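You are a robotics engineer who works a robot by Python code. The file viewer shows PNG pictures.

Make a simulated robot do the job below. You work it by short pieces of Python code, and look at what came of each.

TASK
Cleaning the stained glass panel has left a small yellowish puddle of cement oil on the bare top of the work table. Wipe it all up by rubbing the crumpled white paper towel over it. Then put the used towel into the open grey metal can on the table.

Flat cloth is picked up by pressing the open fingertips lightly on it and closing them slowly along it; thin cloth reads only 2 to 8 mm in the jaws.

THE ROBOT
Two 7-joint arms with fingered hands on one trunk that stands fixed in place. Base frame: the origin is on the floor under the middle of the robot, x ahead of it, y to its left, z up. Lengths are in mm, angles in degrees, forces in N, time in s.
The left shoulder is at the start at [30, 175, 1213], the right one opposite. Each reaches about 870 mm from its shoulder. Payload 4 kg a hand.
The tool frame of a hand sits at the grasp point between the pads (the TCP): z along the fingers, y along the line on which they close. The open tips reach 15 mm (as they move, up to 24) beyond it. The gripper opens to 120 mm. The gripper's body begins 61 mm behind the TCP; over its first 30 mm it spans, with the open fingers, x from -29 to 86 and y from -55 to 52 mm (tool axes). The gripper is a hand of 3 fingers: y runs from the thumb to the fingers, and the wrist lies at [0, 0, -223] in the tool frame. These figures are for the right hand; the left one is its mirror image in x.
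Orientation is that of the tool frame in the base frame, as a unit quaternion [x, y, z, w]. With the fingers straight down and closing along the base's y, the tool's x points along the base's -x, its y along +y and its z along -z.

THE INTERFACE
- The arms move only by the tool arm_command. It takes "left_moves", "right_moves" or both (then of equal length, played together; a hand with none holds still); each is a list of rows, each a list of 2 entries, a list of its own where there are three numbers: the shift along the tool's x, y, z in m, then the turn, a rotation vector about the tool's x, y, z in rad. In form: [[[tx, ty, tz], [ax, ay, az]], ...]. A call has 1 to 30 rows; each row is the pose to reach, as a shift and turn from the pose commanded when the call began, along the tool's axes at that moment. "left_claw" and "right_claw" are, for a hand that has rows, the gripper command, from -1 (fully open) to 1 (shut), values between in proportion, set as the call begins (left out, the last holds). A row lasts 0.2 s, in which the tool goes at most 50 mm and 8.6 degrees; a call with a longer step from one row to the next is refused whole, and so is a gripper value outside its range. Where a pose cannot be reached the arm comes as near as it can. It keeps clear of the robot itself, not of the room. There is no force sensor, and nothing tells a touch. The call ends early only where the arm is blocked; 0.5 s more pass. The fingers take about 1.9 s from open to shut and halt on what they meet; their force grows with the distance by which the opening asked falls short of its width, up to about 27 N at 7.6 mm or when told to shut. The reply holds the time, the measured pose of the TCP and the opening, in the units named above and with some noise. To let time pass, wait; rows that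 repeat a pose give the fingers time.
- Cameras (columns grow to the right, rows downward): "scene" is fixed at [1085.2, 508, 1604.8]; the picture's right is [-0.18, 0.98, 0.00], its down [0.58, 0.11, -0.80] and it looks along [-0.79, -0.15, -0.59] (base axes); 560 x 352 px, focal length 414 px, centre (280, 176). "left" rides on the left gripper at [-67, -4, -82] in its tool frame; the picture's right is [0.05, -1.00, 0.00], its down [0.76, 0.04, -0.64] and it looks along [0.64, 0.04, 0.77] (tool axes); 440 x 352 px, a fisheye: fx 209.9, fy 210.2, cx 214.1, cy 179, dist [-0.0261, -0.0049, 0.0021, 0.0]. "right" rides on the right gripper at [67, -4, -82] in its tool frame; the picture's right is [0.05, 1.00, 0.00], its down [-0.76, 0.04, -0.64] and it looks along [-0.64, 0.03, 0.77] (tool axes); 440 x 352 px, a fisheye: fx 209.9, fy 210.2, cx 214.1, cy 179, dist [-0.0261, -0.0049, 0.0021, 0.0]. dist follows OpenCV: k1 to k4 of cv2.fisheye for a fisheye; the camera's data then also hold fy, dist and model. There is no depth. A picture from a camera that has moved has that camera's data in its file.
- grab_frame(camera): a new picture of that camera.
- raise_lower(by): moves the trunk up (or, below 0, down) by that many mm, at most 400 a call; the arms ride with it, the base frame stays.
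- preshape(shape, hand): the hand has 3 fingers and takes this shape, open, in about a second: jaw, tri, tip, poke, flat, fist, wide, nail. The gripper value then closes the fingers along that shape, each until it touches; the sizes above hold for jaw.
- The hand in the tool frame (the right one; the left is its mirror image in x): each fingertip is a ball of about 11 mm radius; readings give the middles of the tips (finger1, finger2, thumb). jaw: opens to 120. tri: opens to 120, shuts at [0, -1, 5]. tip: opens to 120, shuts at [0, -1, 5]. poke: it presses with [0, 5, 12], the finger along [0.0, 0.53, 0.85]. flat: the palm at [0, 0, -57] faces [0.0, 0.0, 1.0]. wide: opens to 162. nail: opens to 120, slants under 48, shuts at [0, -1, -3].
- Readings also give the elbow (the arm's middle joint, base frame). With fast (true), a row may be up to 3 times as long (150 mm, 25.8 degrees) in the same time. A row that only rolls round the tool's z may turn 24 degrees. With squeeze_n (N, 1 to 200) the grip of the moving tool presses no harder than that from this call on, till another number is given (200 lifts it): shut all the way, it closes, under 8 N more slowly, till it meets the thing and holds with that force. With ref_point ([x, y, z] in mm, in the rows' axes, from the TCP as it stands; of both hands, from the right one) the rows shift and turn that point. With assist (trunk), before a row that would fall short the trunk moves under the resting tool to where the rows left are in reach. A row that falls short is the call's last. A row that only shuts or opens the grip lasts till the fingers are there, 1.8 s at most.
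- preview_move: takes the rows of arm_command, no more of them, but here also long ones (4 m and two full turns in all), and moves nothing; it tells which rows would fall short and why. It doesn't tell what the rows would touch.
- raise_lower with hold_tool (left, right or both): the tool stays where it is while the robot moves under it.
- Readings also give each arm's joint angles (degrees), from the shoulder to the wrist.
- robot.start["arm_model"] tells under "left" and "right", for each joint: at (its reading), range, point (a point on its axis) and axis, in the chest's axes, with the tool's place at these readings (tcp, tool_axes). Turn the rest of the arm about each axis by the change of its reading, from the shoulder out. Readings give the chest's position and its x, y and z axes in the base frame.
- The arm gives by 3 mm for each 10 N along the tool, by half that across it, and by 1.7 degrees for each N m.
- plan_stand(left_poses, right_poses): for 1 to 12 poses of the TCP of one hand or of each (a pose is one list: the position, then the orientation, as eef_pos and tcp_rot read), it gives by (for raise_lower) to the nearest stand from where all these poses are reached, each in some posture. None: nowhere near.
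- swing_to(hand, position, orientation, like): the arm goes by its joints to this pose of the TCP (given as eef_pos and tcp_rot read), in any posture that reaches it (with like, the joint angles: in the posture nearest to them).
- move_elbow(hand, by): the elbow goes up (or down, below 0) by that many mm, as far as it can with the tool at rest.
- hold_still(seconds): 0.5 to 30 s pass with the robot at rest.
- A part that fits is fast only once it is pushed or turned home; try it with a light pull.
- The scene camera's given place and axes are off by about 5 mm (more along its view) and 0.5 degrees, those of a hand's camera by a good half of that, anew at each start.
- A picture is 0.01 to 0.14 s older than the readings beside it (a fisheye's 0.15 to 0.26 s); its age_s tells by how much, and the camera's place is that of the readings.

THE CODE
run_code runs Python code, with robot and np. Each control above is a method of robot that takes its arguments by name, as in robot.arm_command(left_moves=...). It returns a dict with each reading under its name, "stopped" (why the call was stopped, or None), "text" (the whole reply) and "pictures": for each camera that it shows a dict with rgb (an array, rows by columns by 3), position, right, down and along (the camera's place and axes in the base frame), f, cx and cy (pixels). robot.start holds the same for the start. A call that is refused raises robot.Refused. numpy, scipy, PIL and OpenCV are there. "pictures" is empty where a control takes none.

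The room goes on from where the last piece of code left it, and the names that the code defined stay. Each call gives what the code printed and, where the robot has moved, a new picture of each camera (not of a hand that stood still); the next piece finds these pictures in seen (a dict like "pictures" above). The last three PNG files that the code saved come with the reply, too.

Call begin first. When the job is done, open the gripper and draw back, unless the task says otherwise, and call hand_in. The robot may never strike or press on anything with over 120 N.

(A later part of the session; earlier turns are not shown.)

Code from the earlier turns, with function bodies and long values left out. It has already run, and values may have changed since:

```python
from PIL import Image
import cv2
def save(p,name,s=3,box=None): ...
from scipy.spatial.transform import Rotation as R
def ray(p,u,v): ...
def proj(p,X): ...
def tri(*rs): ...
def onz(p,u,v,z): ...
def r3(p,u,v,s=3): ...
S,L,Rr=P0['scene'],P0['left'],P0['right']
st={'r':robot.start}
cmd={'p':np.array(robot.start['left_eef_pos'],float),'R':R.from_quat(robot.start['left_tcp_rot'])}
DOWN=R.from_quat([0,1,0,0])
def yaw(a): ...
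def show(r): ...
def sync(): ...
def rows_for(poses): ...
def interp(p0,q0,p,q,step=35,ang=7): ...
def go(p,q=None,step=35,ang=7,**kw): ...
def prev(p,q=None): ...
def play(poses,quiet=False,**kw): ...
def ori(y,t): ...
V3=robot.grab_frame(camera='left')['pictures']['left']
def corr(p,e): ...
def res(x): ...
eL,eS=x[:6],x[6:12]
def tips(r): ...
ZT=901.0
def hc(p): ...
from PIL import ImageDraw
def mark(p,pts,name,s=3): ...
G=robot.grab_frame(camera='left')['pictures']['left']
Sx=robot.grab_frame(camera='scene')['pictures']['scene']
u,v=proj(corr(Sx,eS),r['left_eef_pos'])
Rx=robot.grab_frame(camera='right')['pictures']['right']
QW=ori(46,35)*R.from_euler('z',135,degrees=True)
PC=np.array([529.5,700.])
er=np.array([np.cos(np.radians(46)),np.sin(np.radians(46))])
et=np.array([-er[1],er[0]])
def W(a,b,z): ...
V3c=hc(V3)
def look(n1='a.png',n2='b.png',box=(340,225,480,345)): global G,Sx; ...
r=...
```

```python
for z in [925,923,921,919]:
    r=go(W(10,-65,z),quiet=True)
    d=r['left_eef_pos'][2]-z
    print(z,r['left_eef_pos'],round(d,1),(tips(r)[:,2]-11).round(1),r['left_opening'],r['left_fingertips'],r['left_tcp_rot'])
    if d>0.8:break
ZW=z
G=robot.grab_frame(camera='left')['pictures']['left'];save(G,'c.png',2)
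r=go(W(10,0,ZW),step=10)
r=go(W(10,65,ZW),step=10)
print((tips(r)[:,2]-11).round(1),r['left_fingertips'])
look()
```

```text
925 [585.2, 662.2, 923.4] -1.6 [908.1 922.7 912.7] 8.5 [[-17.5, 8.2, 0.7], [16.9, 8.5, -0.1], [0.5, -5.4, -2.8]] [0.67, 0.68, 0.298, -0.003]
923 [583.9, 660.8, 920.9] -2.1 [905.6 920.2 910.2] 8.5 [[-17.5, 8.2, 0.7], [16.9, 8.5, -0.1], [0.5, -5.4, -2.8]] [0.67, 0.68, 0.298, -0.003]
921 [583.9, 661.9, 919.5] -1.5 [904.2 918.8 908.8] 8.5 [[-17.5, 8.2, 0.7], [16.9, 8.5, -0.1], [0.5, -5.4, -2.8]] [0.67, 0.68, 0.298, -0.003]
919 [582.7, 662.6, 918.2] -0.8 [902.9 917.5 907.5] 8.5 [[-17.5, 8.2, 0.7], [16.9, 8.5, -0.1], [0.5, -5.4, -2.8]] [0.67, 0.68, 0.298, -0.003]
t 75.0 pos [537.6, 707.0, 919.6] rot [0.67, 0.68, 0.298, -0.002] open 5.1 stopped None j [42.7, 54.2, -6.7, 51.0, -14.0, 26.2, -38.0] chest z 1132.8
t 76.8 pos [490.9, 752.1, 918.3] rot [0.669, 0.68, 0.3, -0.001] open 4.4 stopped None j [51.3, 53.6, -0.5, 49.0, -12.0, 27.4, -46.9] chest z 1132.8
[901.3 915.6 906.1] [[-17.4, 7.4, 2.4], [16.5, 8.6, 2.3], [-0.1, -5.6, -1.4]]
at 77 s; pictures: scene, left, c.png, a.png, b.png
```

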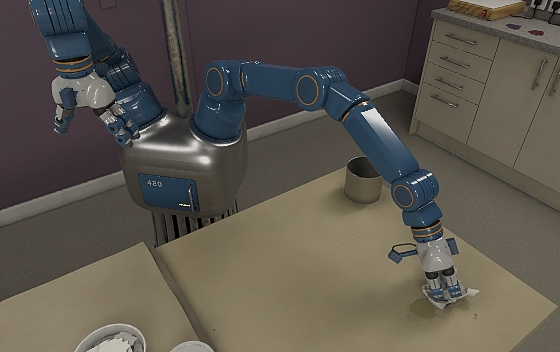

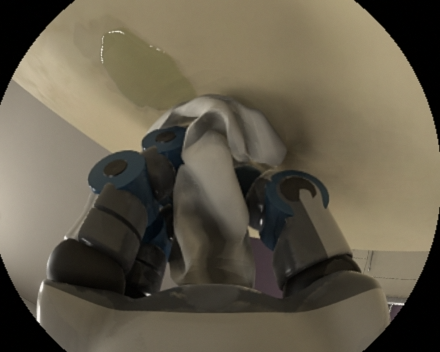

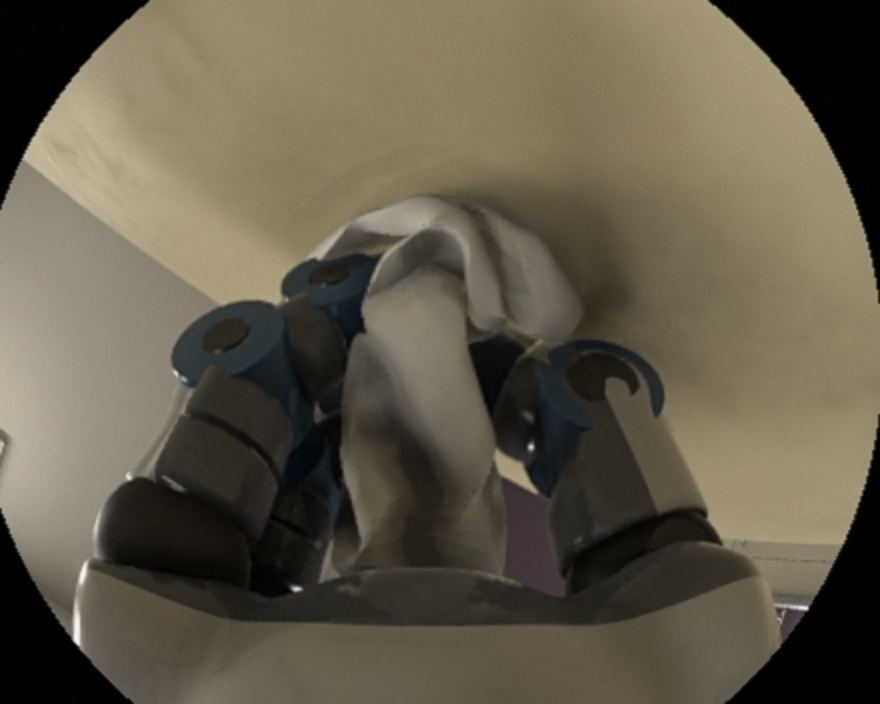

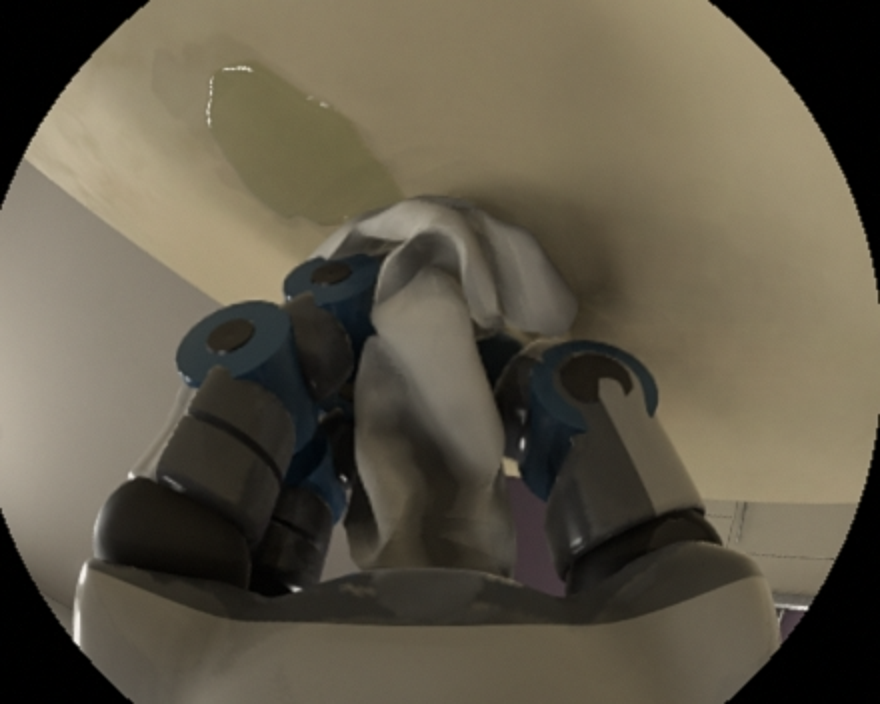

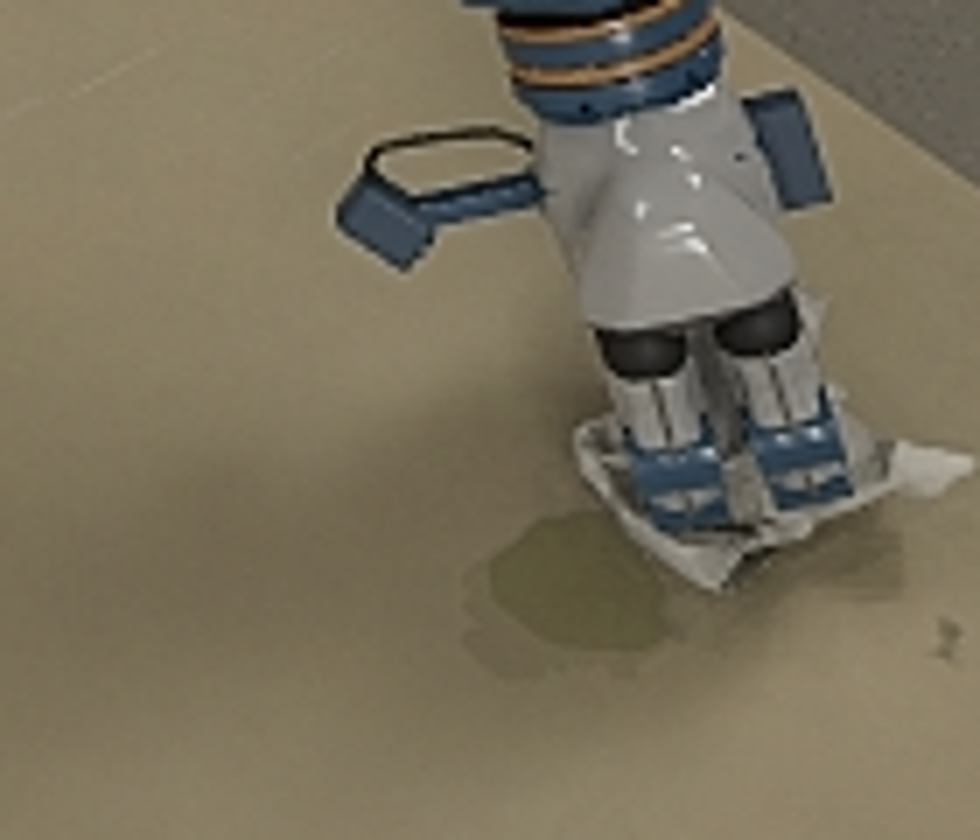

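```python
def topview(p,name,z=ZT,half=130,s=4,grid=True,gain=1.0,c=None):
    c=PC if c is None else c
    n=2*half*s
    b,a=np.meshgrid(half-(np.arange(n)+.5)/s,half-(np.arange(n)+.5)/s)
    X=np.stack([c[0]+a*er[0]+b*et[0],c[1]+a*er[1]+b*et[1],np.full_like(a,z)],-1)
    d=X-p['position'];cx,cy,cz=d@p['right'],d@p['down'],d@p['along']
    if p.get('model')=='fisheye':
        rr=np.hypot(cx,cy);t=np.arctan2(rr,cz);k=p['dist'];td=t*(1+k[0]*t**2+k[1]*t**4+k[2]*t**6)
        u=p['cx']+p['f']*td*cx/rr;v=p['cy']+p['fy']*td*cy/rr
    else: u=p['cx']+p['f']*cx/cz;v=p['cy']+p['f']*cy/cz
    im=cv2.remap(p['rgb'],u.astype('f4'),v.astype('f4'),cv2.INTER_CUBIC).astype(float)
    if gain!=1:
        m=np.median(im.reshape(-1,3),0);im=(im-m)*gain+m
    im=Image.fromarray(im.clip(0,255).astype('u1'));dr=ImageDraw.Draw(im)
    if grid:
        for g in range(-100,101,50):
            for h in range(-100,101,50):
                x,y=(half-h)*s,(half-g)*s;dr.line([x-3,y,x+3,y],fill=(255,0,0));dr.line([x,y-3,x,y+3],fill=(255,0,0))
                if g==-100 or h==100: dr.text((x+4,y+2),f'a{g},b{h}',fill=(200,0,0))
    im.save(name)
r=go(W(10,65,960),step=12)
r=go(W(-20,110,1010),step=25)
robot.hold_still(seconds=0.5)
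look()
topview(hc(G),'a.png',gain=2);topview(corr(Sx,eS),'b.png',gain=2)
```

```text
t 78.3 pos [490.9, 752.5, 957.0] rot [0.67, 0.679, 0.299, -0.002] open 3.0 stopped None j [50.5, 50.0, -0.5, 48.9, -12.1, 31.2, -46.9] chest z 1132.8
t 79.4 pos [437.1, 762.0, 1007.9] rot [0.67, 0.68, 0.299, -0.002] open 3.0 stopped None j [55.9, 39.5, 2.7, 59.0, -10.2, 31.1, -52.0] chest z 1132.8
at 80 s; pictures: scene, left, a.png, b.png
```

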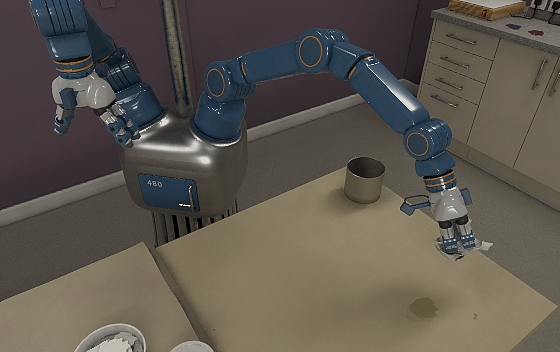

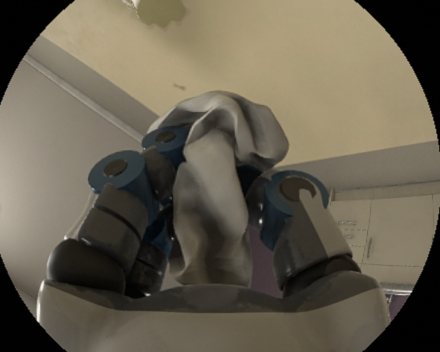

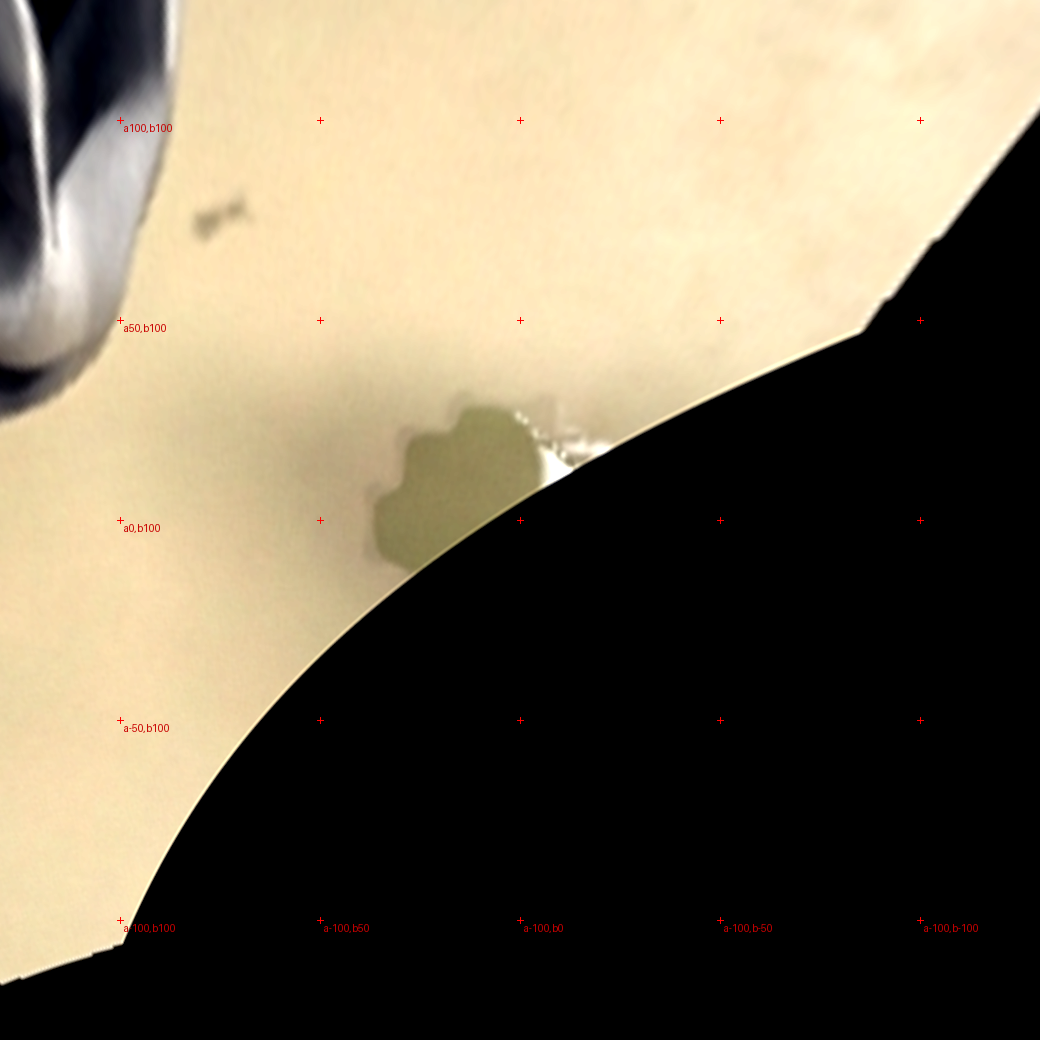

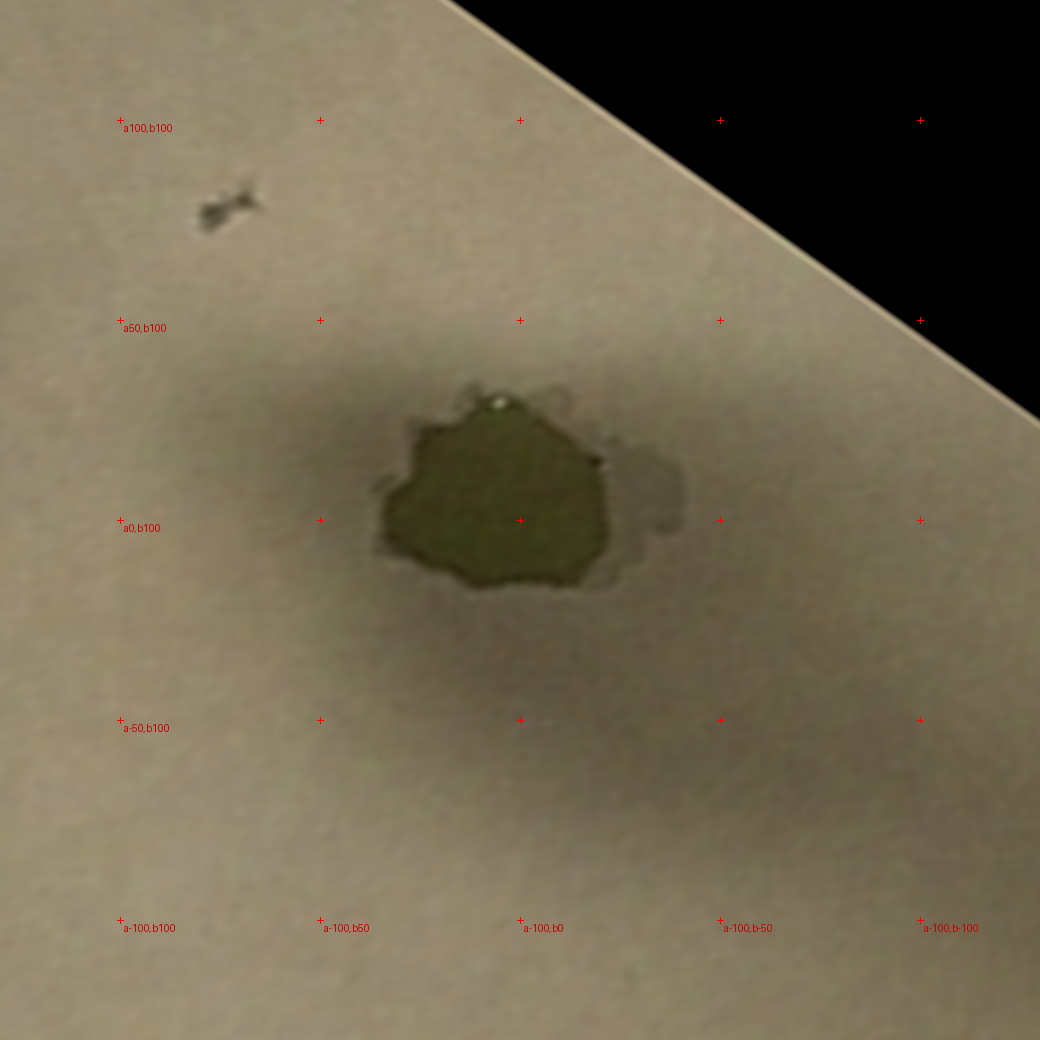

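```python
r=go(W(15,8,960),step=25)
r=go(W(15,8,921),step=8)
def circ(a0,b0,ra,rb,z,n,turns=1,ph=0):
    return [(W(a0+ra*np.cos(ph+2*np.pi*i/n),b0+rb*np.sin(ph+2*np.pi*i/n),z),QW) for i in range(1,int(n*turns)+1)]
r=play(circ(15,8,10,12,921,15,4))
print((tips(r)[:,2]-11).round(1),r['left_fingertips'])
def inspect():
    r=go(np.r_[cmd['p'][:2],955],step=12,quiet=True)
    r=go(W(40,85,1000),step=25)
    robot.hold_still(seconds=0.5)
    look('c.png','b.png')
    topview(hc(G),'a.png',gain=2.5,half=110);topview(corr(Sx,eS),'b.png',gain=2.5,half=110)
inspect()
```

```text
t 81.3 pos [535.3, 717.6, 958.2] rot [0.67, 0.68, 0.298, -0.002] open 3.0 stopped None j [43.3, 51.7, -5.0, 48.0, -14.2, 31.6, -39.5] chest z 1132.8
t 82.8 pos [535.2, 717.8, 918.8] rot [0.669, 0.681, 0.298, -0.002] open 3.0 stopped None j [44.2, 55.3, -5.1, 47.8, -14.2, 28.0, -39.3] chest z 1132.8
t 95.5 pos [542.3, 723.0, 921.3] rot [0.669, 0.681, 0.297, 0.0] open 2.3 stopped None j [44.6, 58.2, -4.5, 41.5, -13.0, 31.4, -40.8] chest z 1133.7
[901.9 917.1 908.2] [[-18.5, 6.3, 4.4], [17.5, 5.0, 2.6], [0.1, -6.8, -0.8]]
t 97.9 pos [495.2, 786.8, 999.6] rot [0.669, 0.68, 0.299, -0.002] open 2.2 stopped None j [51.6, 64.7, 1.2, 10.8, -8.5, 54.2, -53.7] chest z 1136.3
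at 99 s; pictures: scene, left, c.png, a.png, b.png
```

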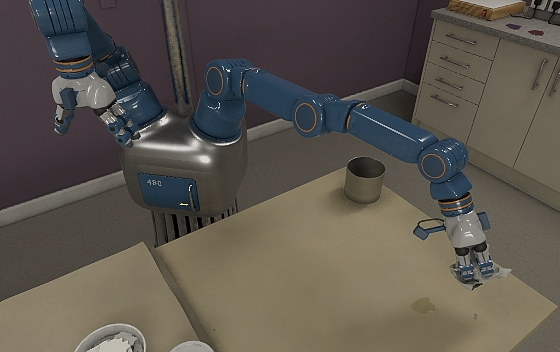

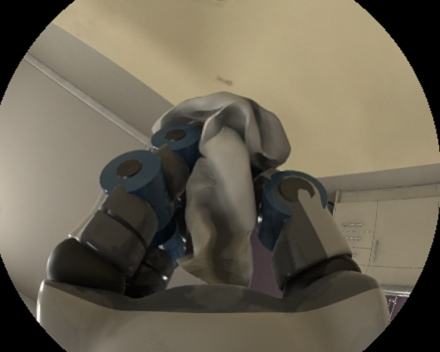

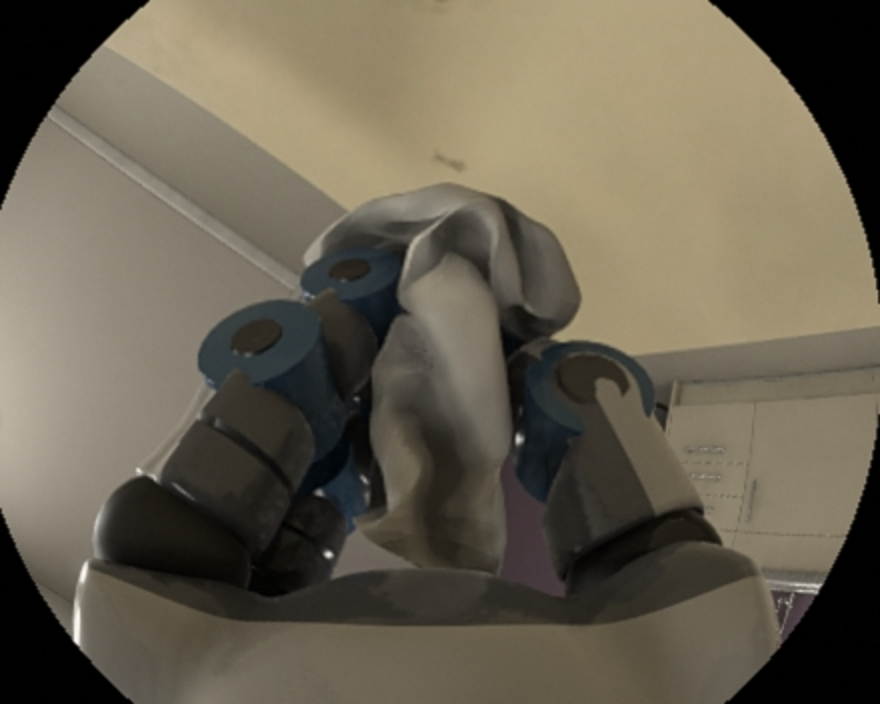

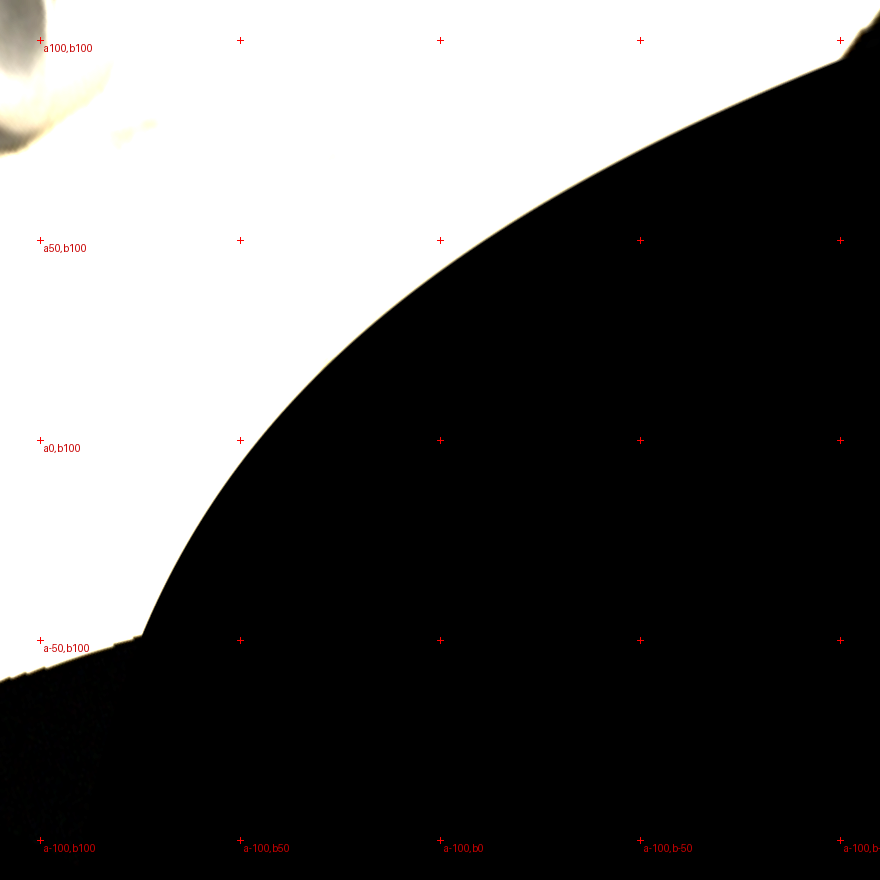

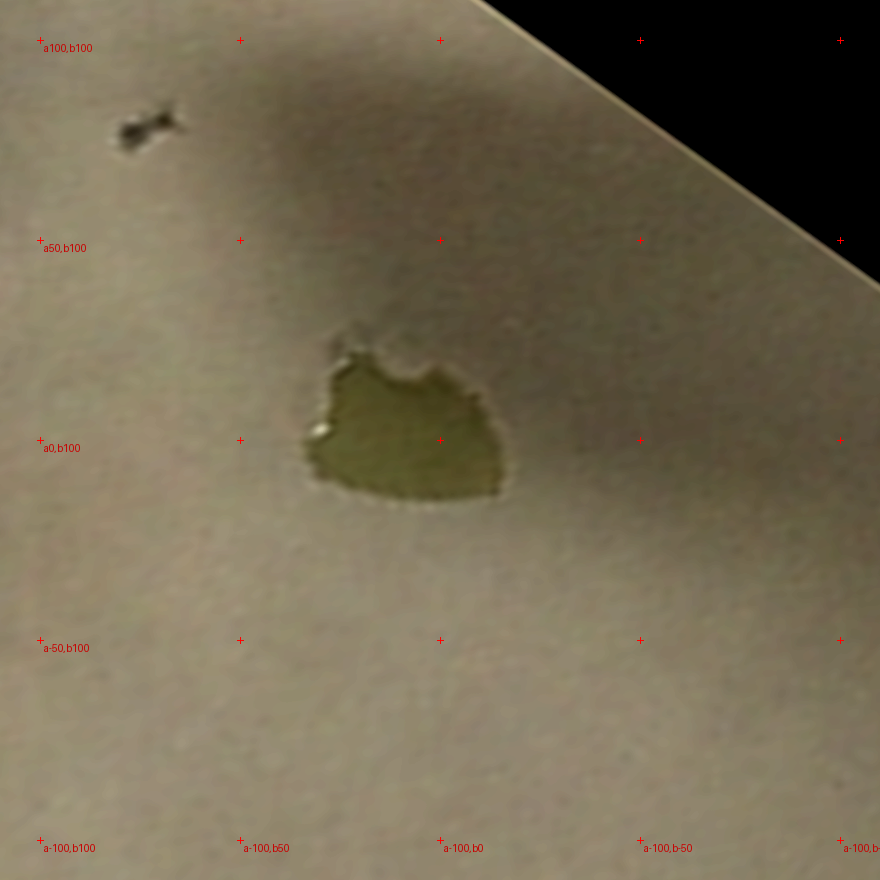

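```python
def inspect(full=True):
    r=go(np.r_[cmd['p'][:2],955],step=12,quiet=True)
    r=go(W(-85,10,975),step=25)
    robot.hold_still(seconds=0.5)
    look('c.png','b.png')
    topview(corr(Sx,eS),'b.png',gain=2.5,half=110)
    save(G,'c.png',3)
    import os
    if os.path.exists('a.png'):os.remove('a.png')
r=go(W(15,8,960),step=25)
r=go(W(15,8,922),step=8)
r=play(circ(14,10,10,14,922,15,6))
print((tips(r)[:,2]-11).round(1),r['left_fingertips'])
inspect()
```

```text
t 99.8 pos [536.0, 717.3, 957.4] rot [0.669, 0.681, 0.298, -0.002] open 0.8 stopped None j [43.5, 51.9, -4.7, 47.9, -14.7, 31.5, -39.2] chest z 1133.2
t 101.4 pos [534.2, 715.7, 922.0] rot [0.669, 0.68, 0.299, -0.002] open 0.7 stopped None j [44.2, 55.0, -4.9, 48.3, -14.7, 27.9, -39.0] chest z 1133.3
t 120.7 pos [541.2, 721.8, 923.2] rot [0.67, 0.681, 0.298, 0.0] open 0.0 stopped None j [44.6, 57.7, -4.7, 42.3, -12.9, 31.1, -40.9] chest z 1133.4
[901.  919.7 911.2] [[-23.2, -0.5, 2.1], [23.2, -3.6, 0.3], [-0.5, -1.3, 0.3]]
t 123.3 pos [463.8, 647.3, 974.6] rot [0.67, 0.68, 0.299, -0.002] open 0.0 stopped None j [35.4, 32.0, -14.6, 87.0, -17.5, 12.7, -32.7] chest z 1133.3
at 124 s; pictures: scene, left, b.png, c.png
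```

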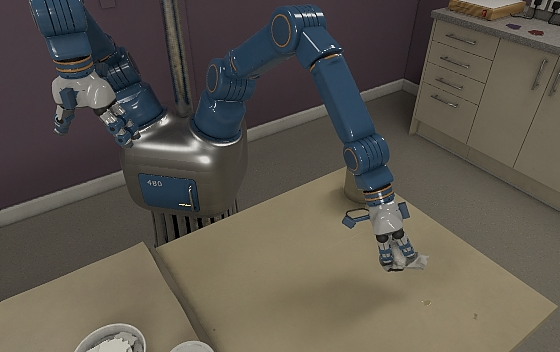

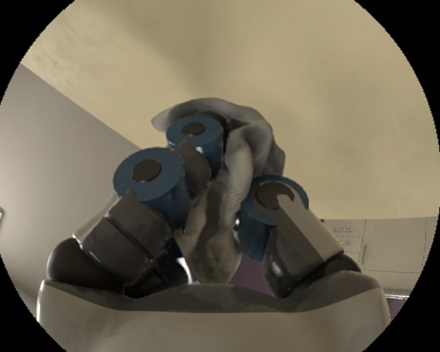

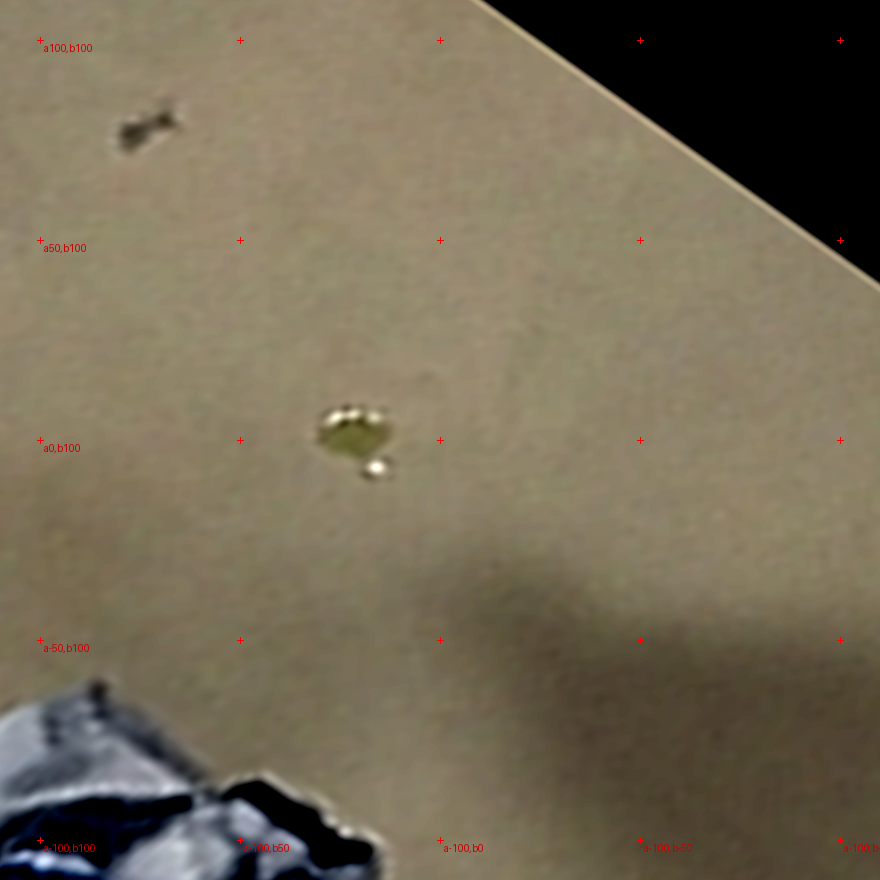

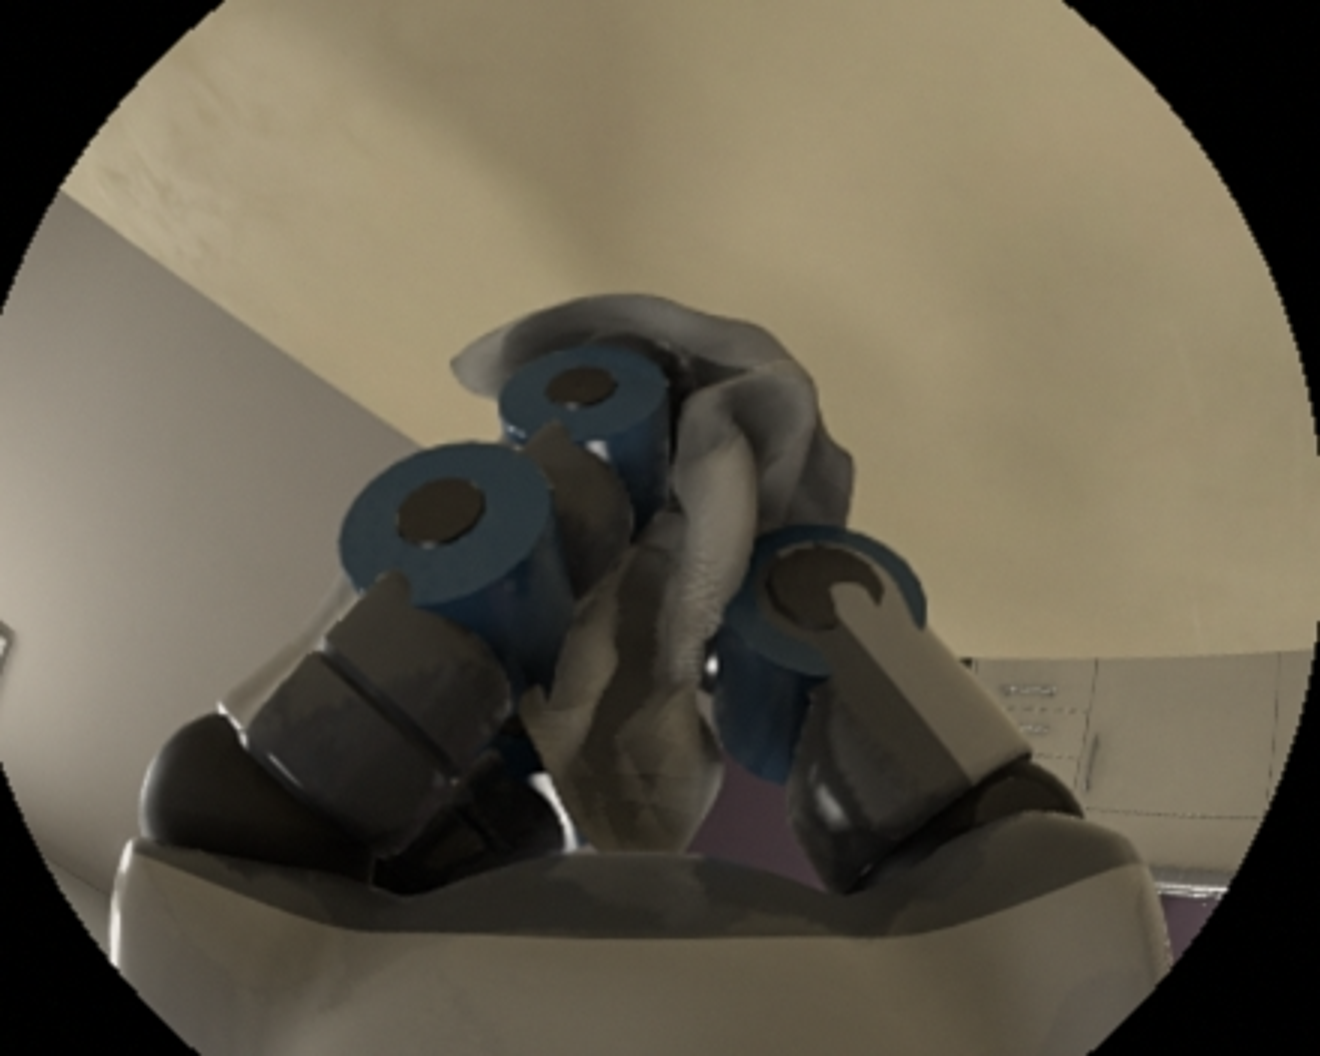

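```python
T=tips(r)-np.array(r['left_eef_pos']);print([(round(t[:2]@er,1),round(t[:2]@et,1),round(t[2],1)) for t in T])
r=go(W(12,34,960),step=25)
r=go(W(12,34,923),step=8)
r=play(circ(12,34,11,13,923,15,4))
print((tips(r)[:,2]-11).round(1),r['left_fingertips'])
inspect()
```

```text
[(np.float64(-12.6), np.float64(-16.1), np.float64(-11.2)), (np.float64(11.6), np.float64(19.0), np.float64(7.5)), (np.float64(-0.9), np.float64(0.6), np.float64(-1.0))]
t 125.7 pos [514.0, 732.8, 957.8] rot [0.67, 0.681, 0.297, -0.002] open 0.0 stopped None j [46.6, 50.9, -3.0, 48.6, -13.2, 31.3, -42.9] chest z 1133.4
t 127.2 pos [512.9, 730.5, 922.6] rot [0.669, 0.68, 0.299, -0.002] open 0.0 stopped None j [47.1, 53.7, -3.3, 49.6, -13.3, 27.2, -42.5] chest z 1133.4
t 140.0 pos [522.0, 738.6, 923.3] rot [0.669, 0.681, 0.298, 0.0] open 0.0 stopped None j [47.4, 57.0, -2.9, 42.5, -12.1, 31.1, -44.0] chest z 1133.4
[901.  919.3 911.8] [[-23.8, 0.1, 2.2], [22.5, -4.3, 0.3], [0.4, -0.1, 0.7]]
t 142.6 pos [462.8, 645.7, 972.5] rot [0.669, 0.681, 0.298, -0.002] open 0.0 stopped None j [35.0, 32.0, -15.0, 87.3, -17.2, 12.5, -32.8] chest z 1133.3
at 143 s; pictures: scene, b.png, c.png
```

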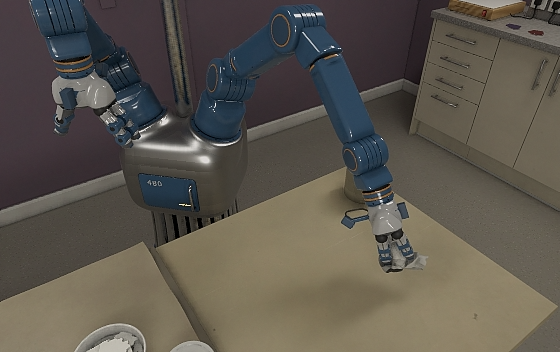

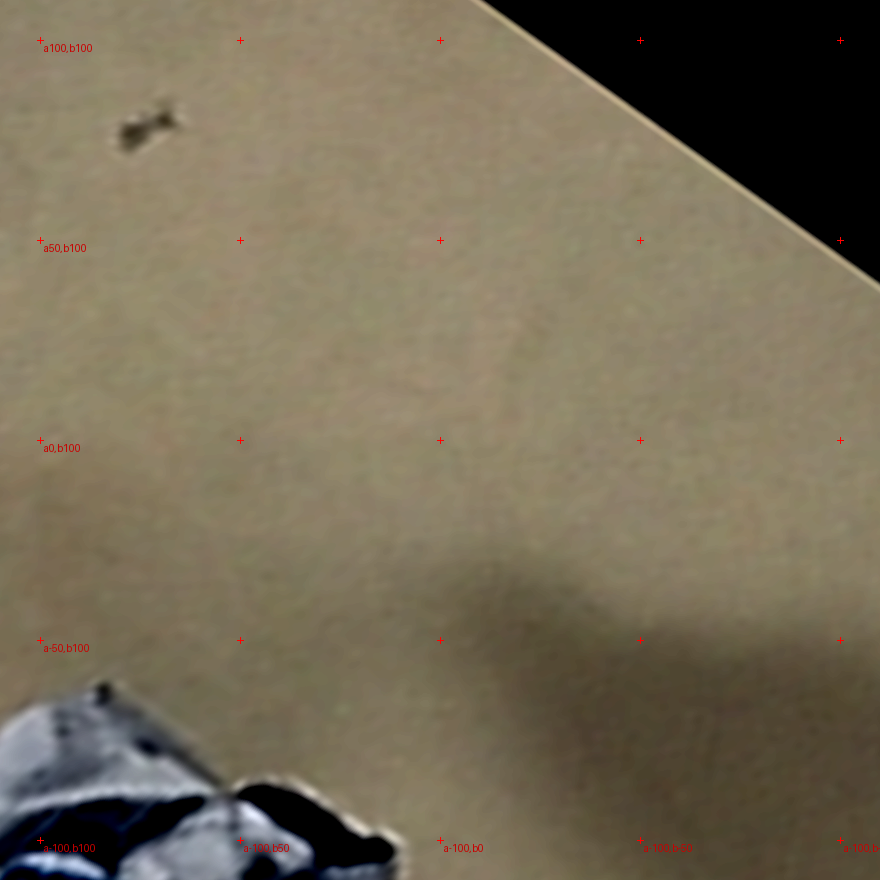

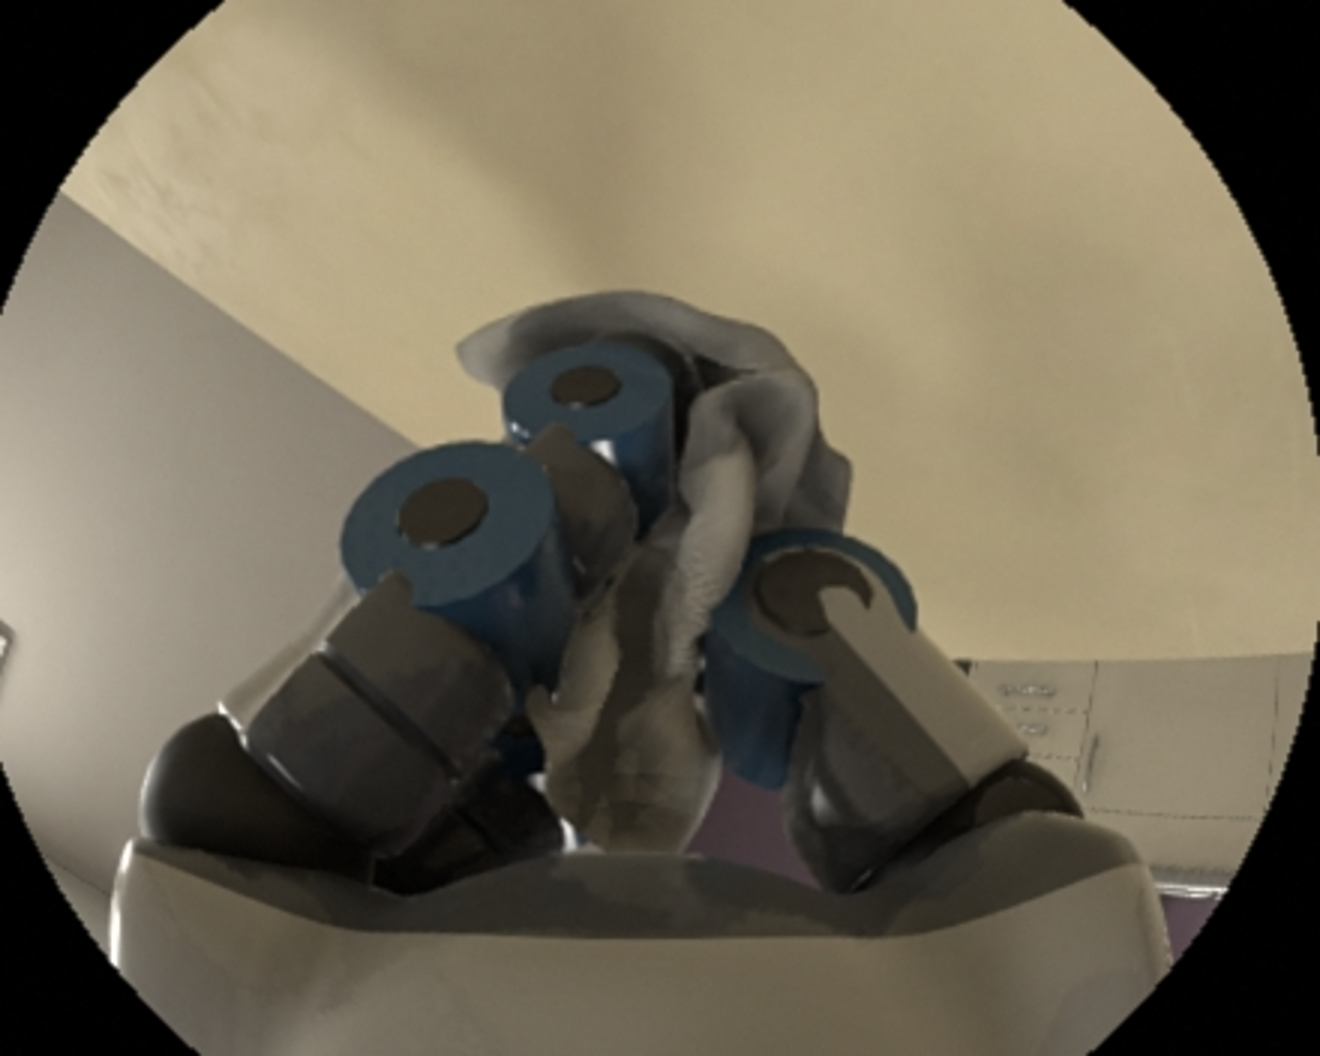

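```python
r=go(W(44,-28,960),step=25)
r=go(W(44,-28,924),step=8)
poses=[];p=cmd['p']
for i,a in enumerate([44,35,26,17,8,-1,-10]):
    for b in ([-28,58] if i%2==0 else [58,-28]):
        q=W(a,b,923.5);poses+=interp(p,QW,q,QW,step=7);p=q
r=play(poses)
print((tips(r)[:,2]-11).round(1),r['left_fingertips'])
r=go(np.r_[cmd['p'][:2],960],step=12,quiet=True)
r=go(W(-50,75,1000),step=25)
robot.hold_still(seconds=0.5)
look('c.png','b.png');save(G,'c.png',3)
topview(hc(G),'a.png',gain=2.5,half=90);topview(corr(Sx,eS),'b.png',gain=3,half=110)
```

```text
t 145.1 pos [581.5, 711.8, 958.7] rot [0.67, 0.68, 0.297, -0.002] open 0.0 stopped None j [40.9, 65.8, -5.8, 20.3, -12.3, 45.8, -40.0] chest z 1133.4
t 146.5 pos [581.7, 711.8, 923.3] rot [0.67, 0.68, 0.298, -0.002] open 0.0 stopped None j [41.9, 69.5, -5.8, 19.0, -12.2, 43.2, -40.0] chest z 1133.3
t 168.7 pos [481.6, 733.2, 922.8] rot [0.669, 0.681, 0.298, -0.001] open 0.0 stopped None j [49.7, 48.3, -2.8, 59.2, -11.8, 22.6, -45.4] chest z 1131.0
[901.  919.3 911.1] [[-23.9, -1.6, 0.7], [23.1, -4.2, 0.1], [-0.1, -0.2, 0.7]]
t 171.0 pos [441.1, 716.8, 998.6] rot [0.669, 0.68, 0.299, -0.002] open 0.0 stopped None j [50.0, 33.5, -2.5, 73.7, -11.9, 22.7, -46.3] chest z 1131.0
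at 172 s; pictures: scene, left, c.png, a.png, b.png
```

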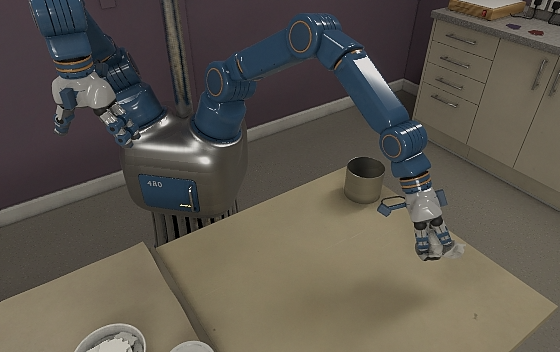

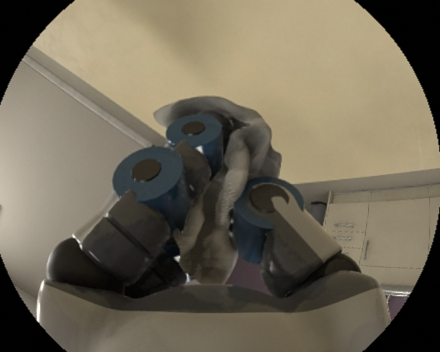

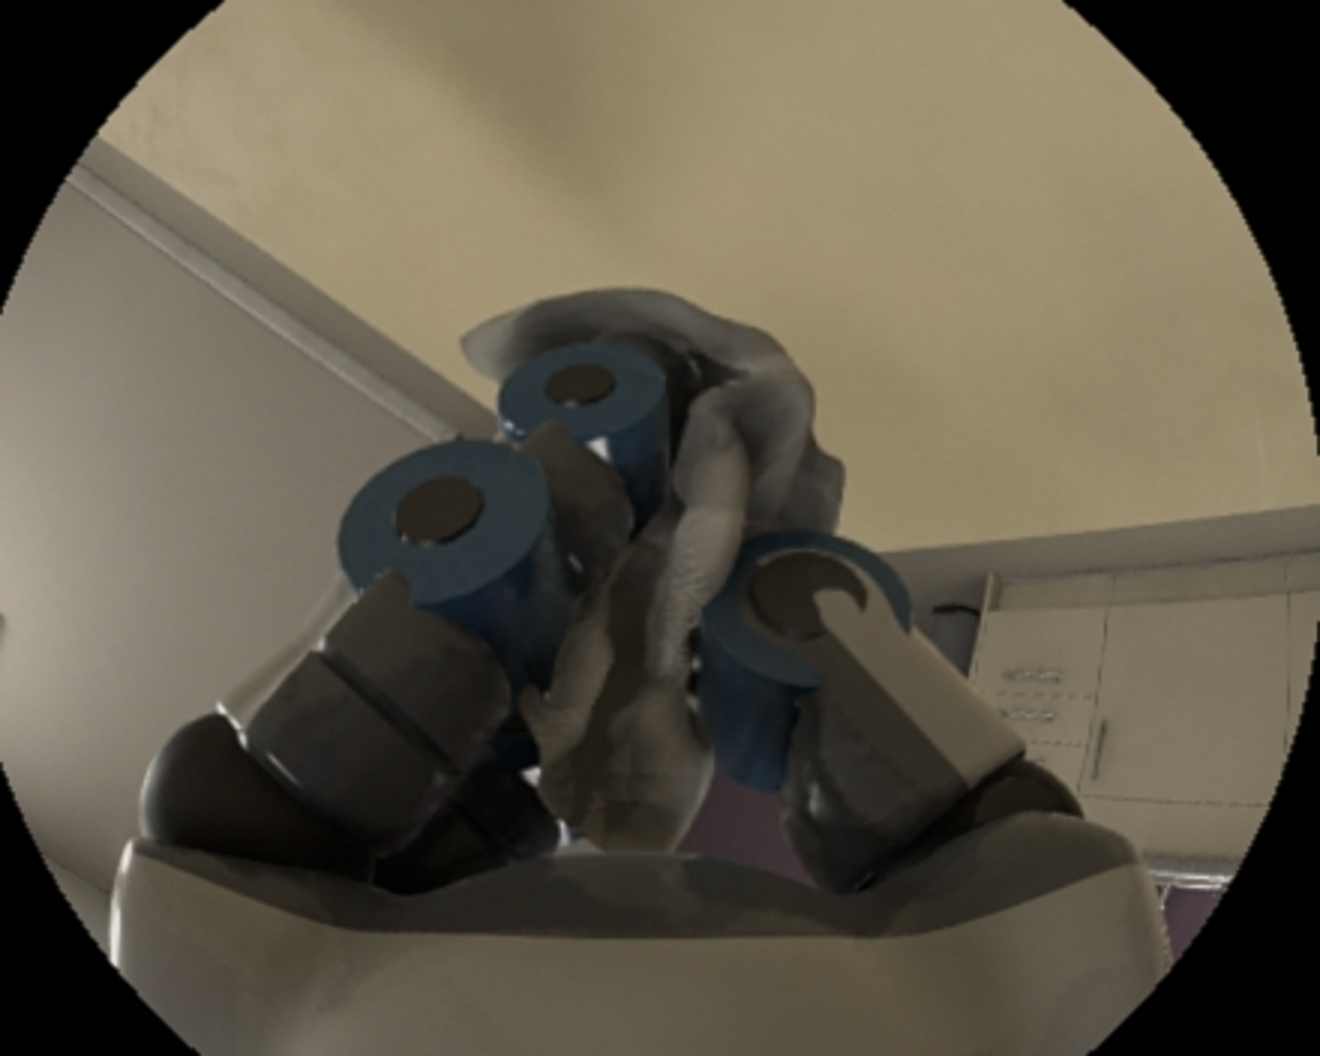

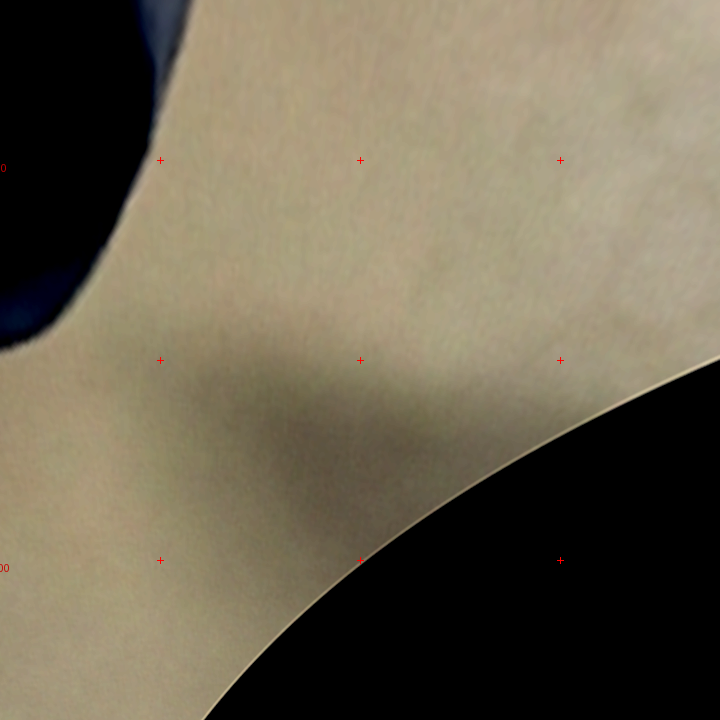

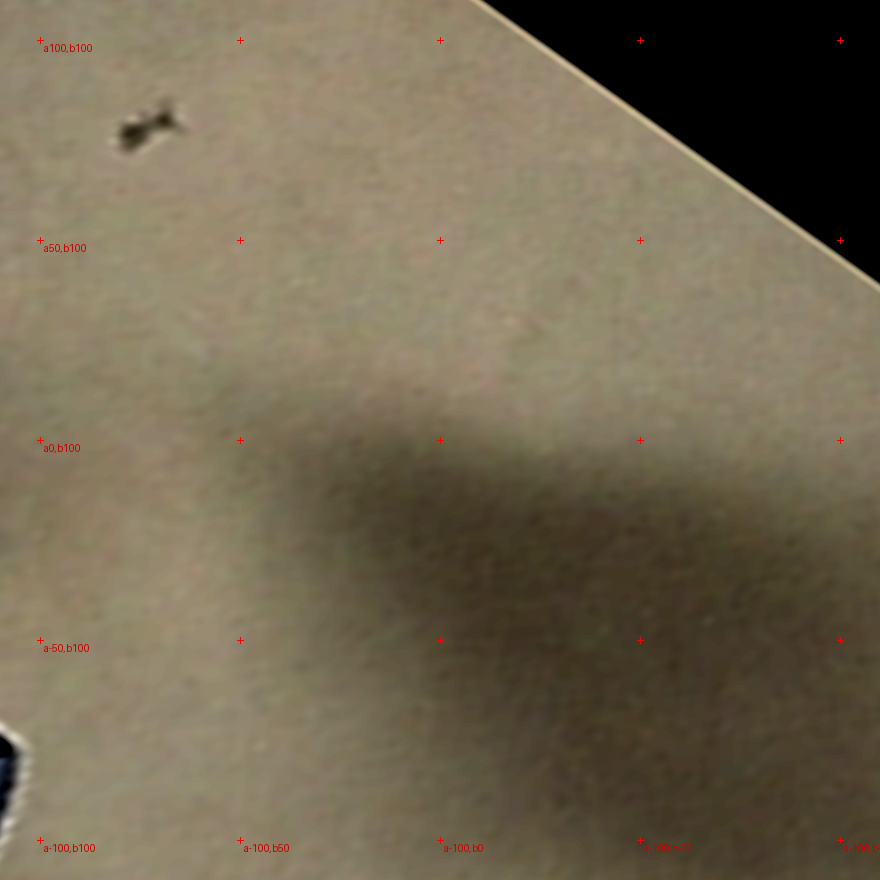

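```python
r=go(W(-100,70,1010),step=25)
robot.hold_still(seconds=0.5)
G=robot.grab_frame(camera='left')['pictures']['left'];topview(hc(G),'a.png',gain=3,half=100)
r=go([300,620,1120],R.from_euler('z',46,degrees=True)*DOWN*R.from_euler('z',135,degrees=True),step=25,ang=5)
robot.hold_still(seconds=0.5)
fr=[robot.grab_frame(camera='scene')['pictures']['scene'] for i in range(6)]
Sx=dict(fr[0]);Sx['rgb']=np.mean([f['rgb'].astype(float) for f in fr],0).round().astype('u1')
topview(corr(Sx,eS),'b.png',gain=4,half=110);topview(corr(S,eS),'c.png',gain=4,half=110)
```

```text
t 172.7 pos [410.8, 677.8, 1009.8] rot [0.669, 0.681, 0.298, -0.002] open 0.0 stopped None j [47.3, 24.6, -5.5, 88.8, -13.6, 16.6, -43.7] chest z 1131.0
t 175.3 pos [300.5, 620.3, 1120.7] rot [0.701, 0.713, 0.0, 0.0] open 0.0 stopped None j [48.8, 17.2, -4.5, 71.3, -11.0, 75.6, -50.7] chest z 1131.0
at 176 s; pictures: scene, left, a.png, b.png, c.png
```

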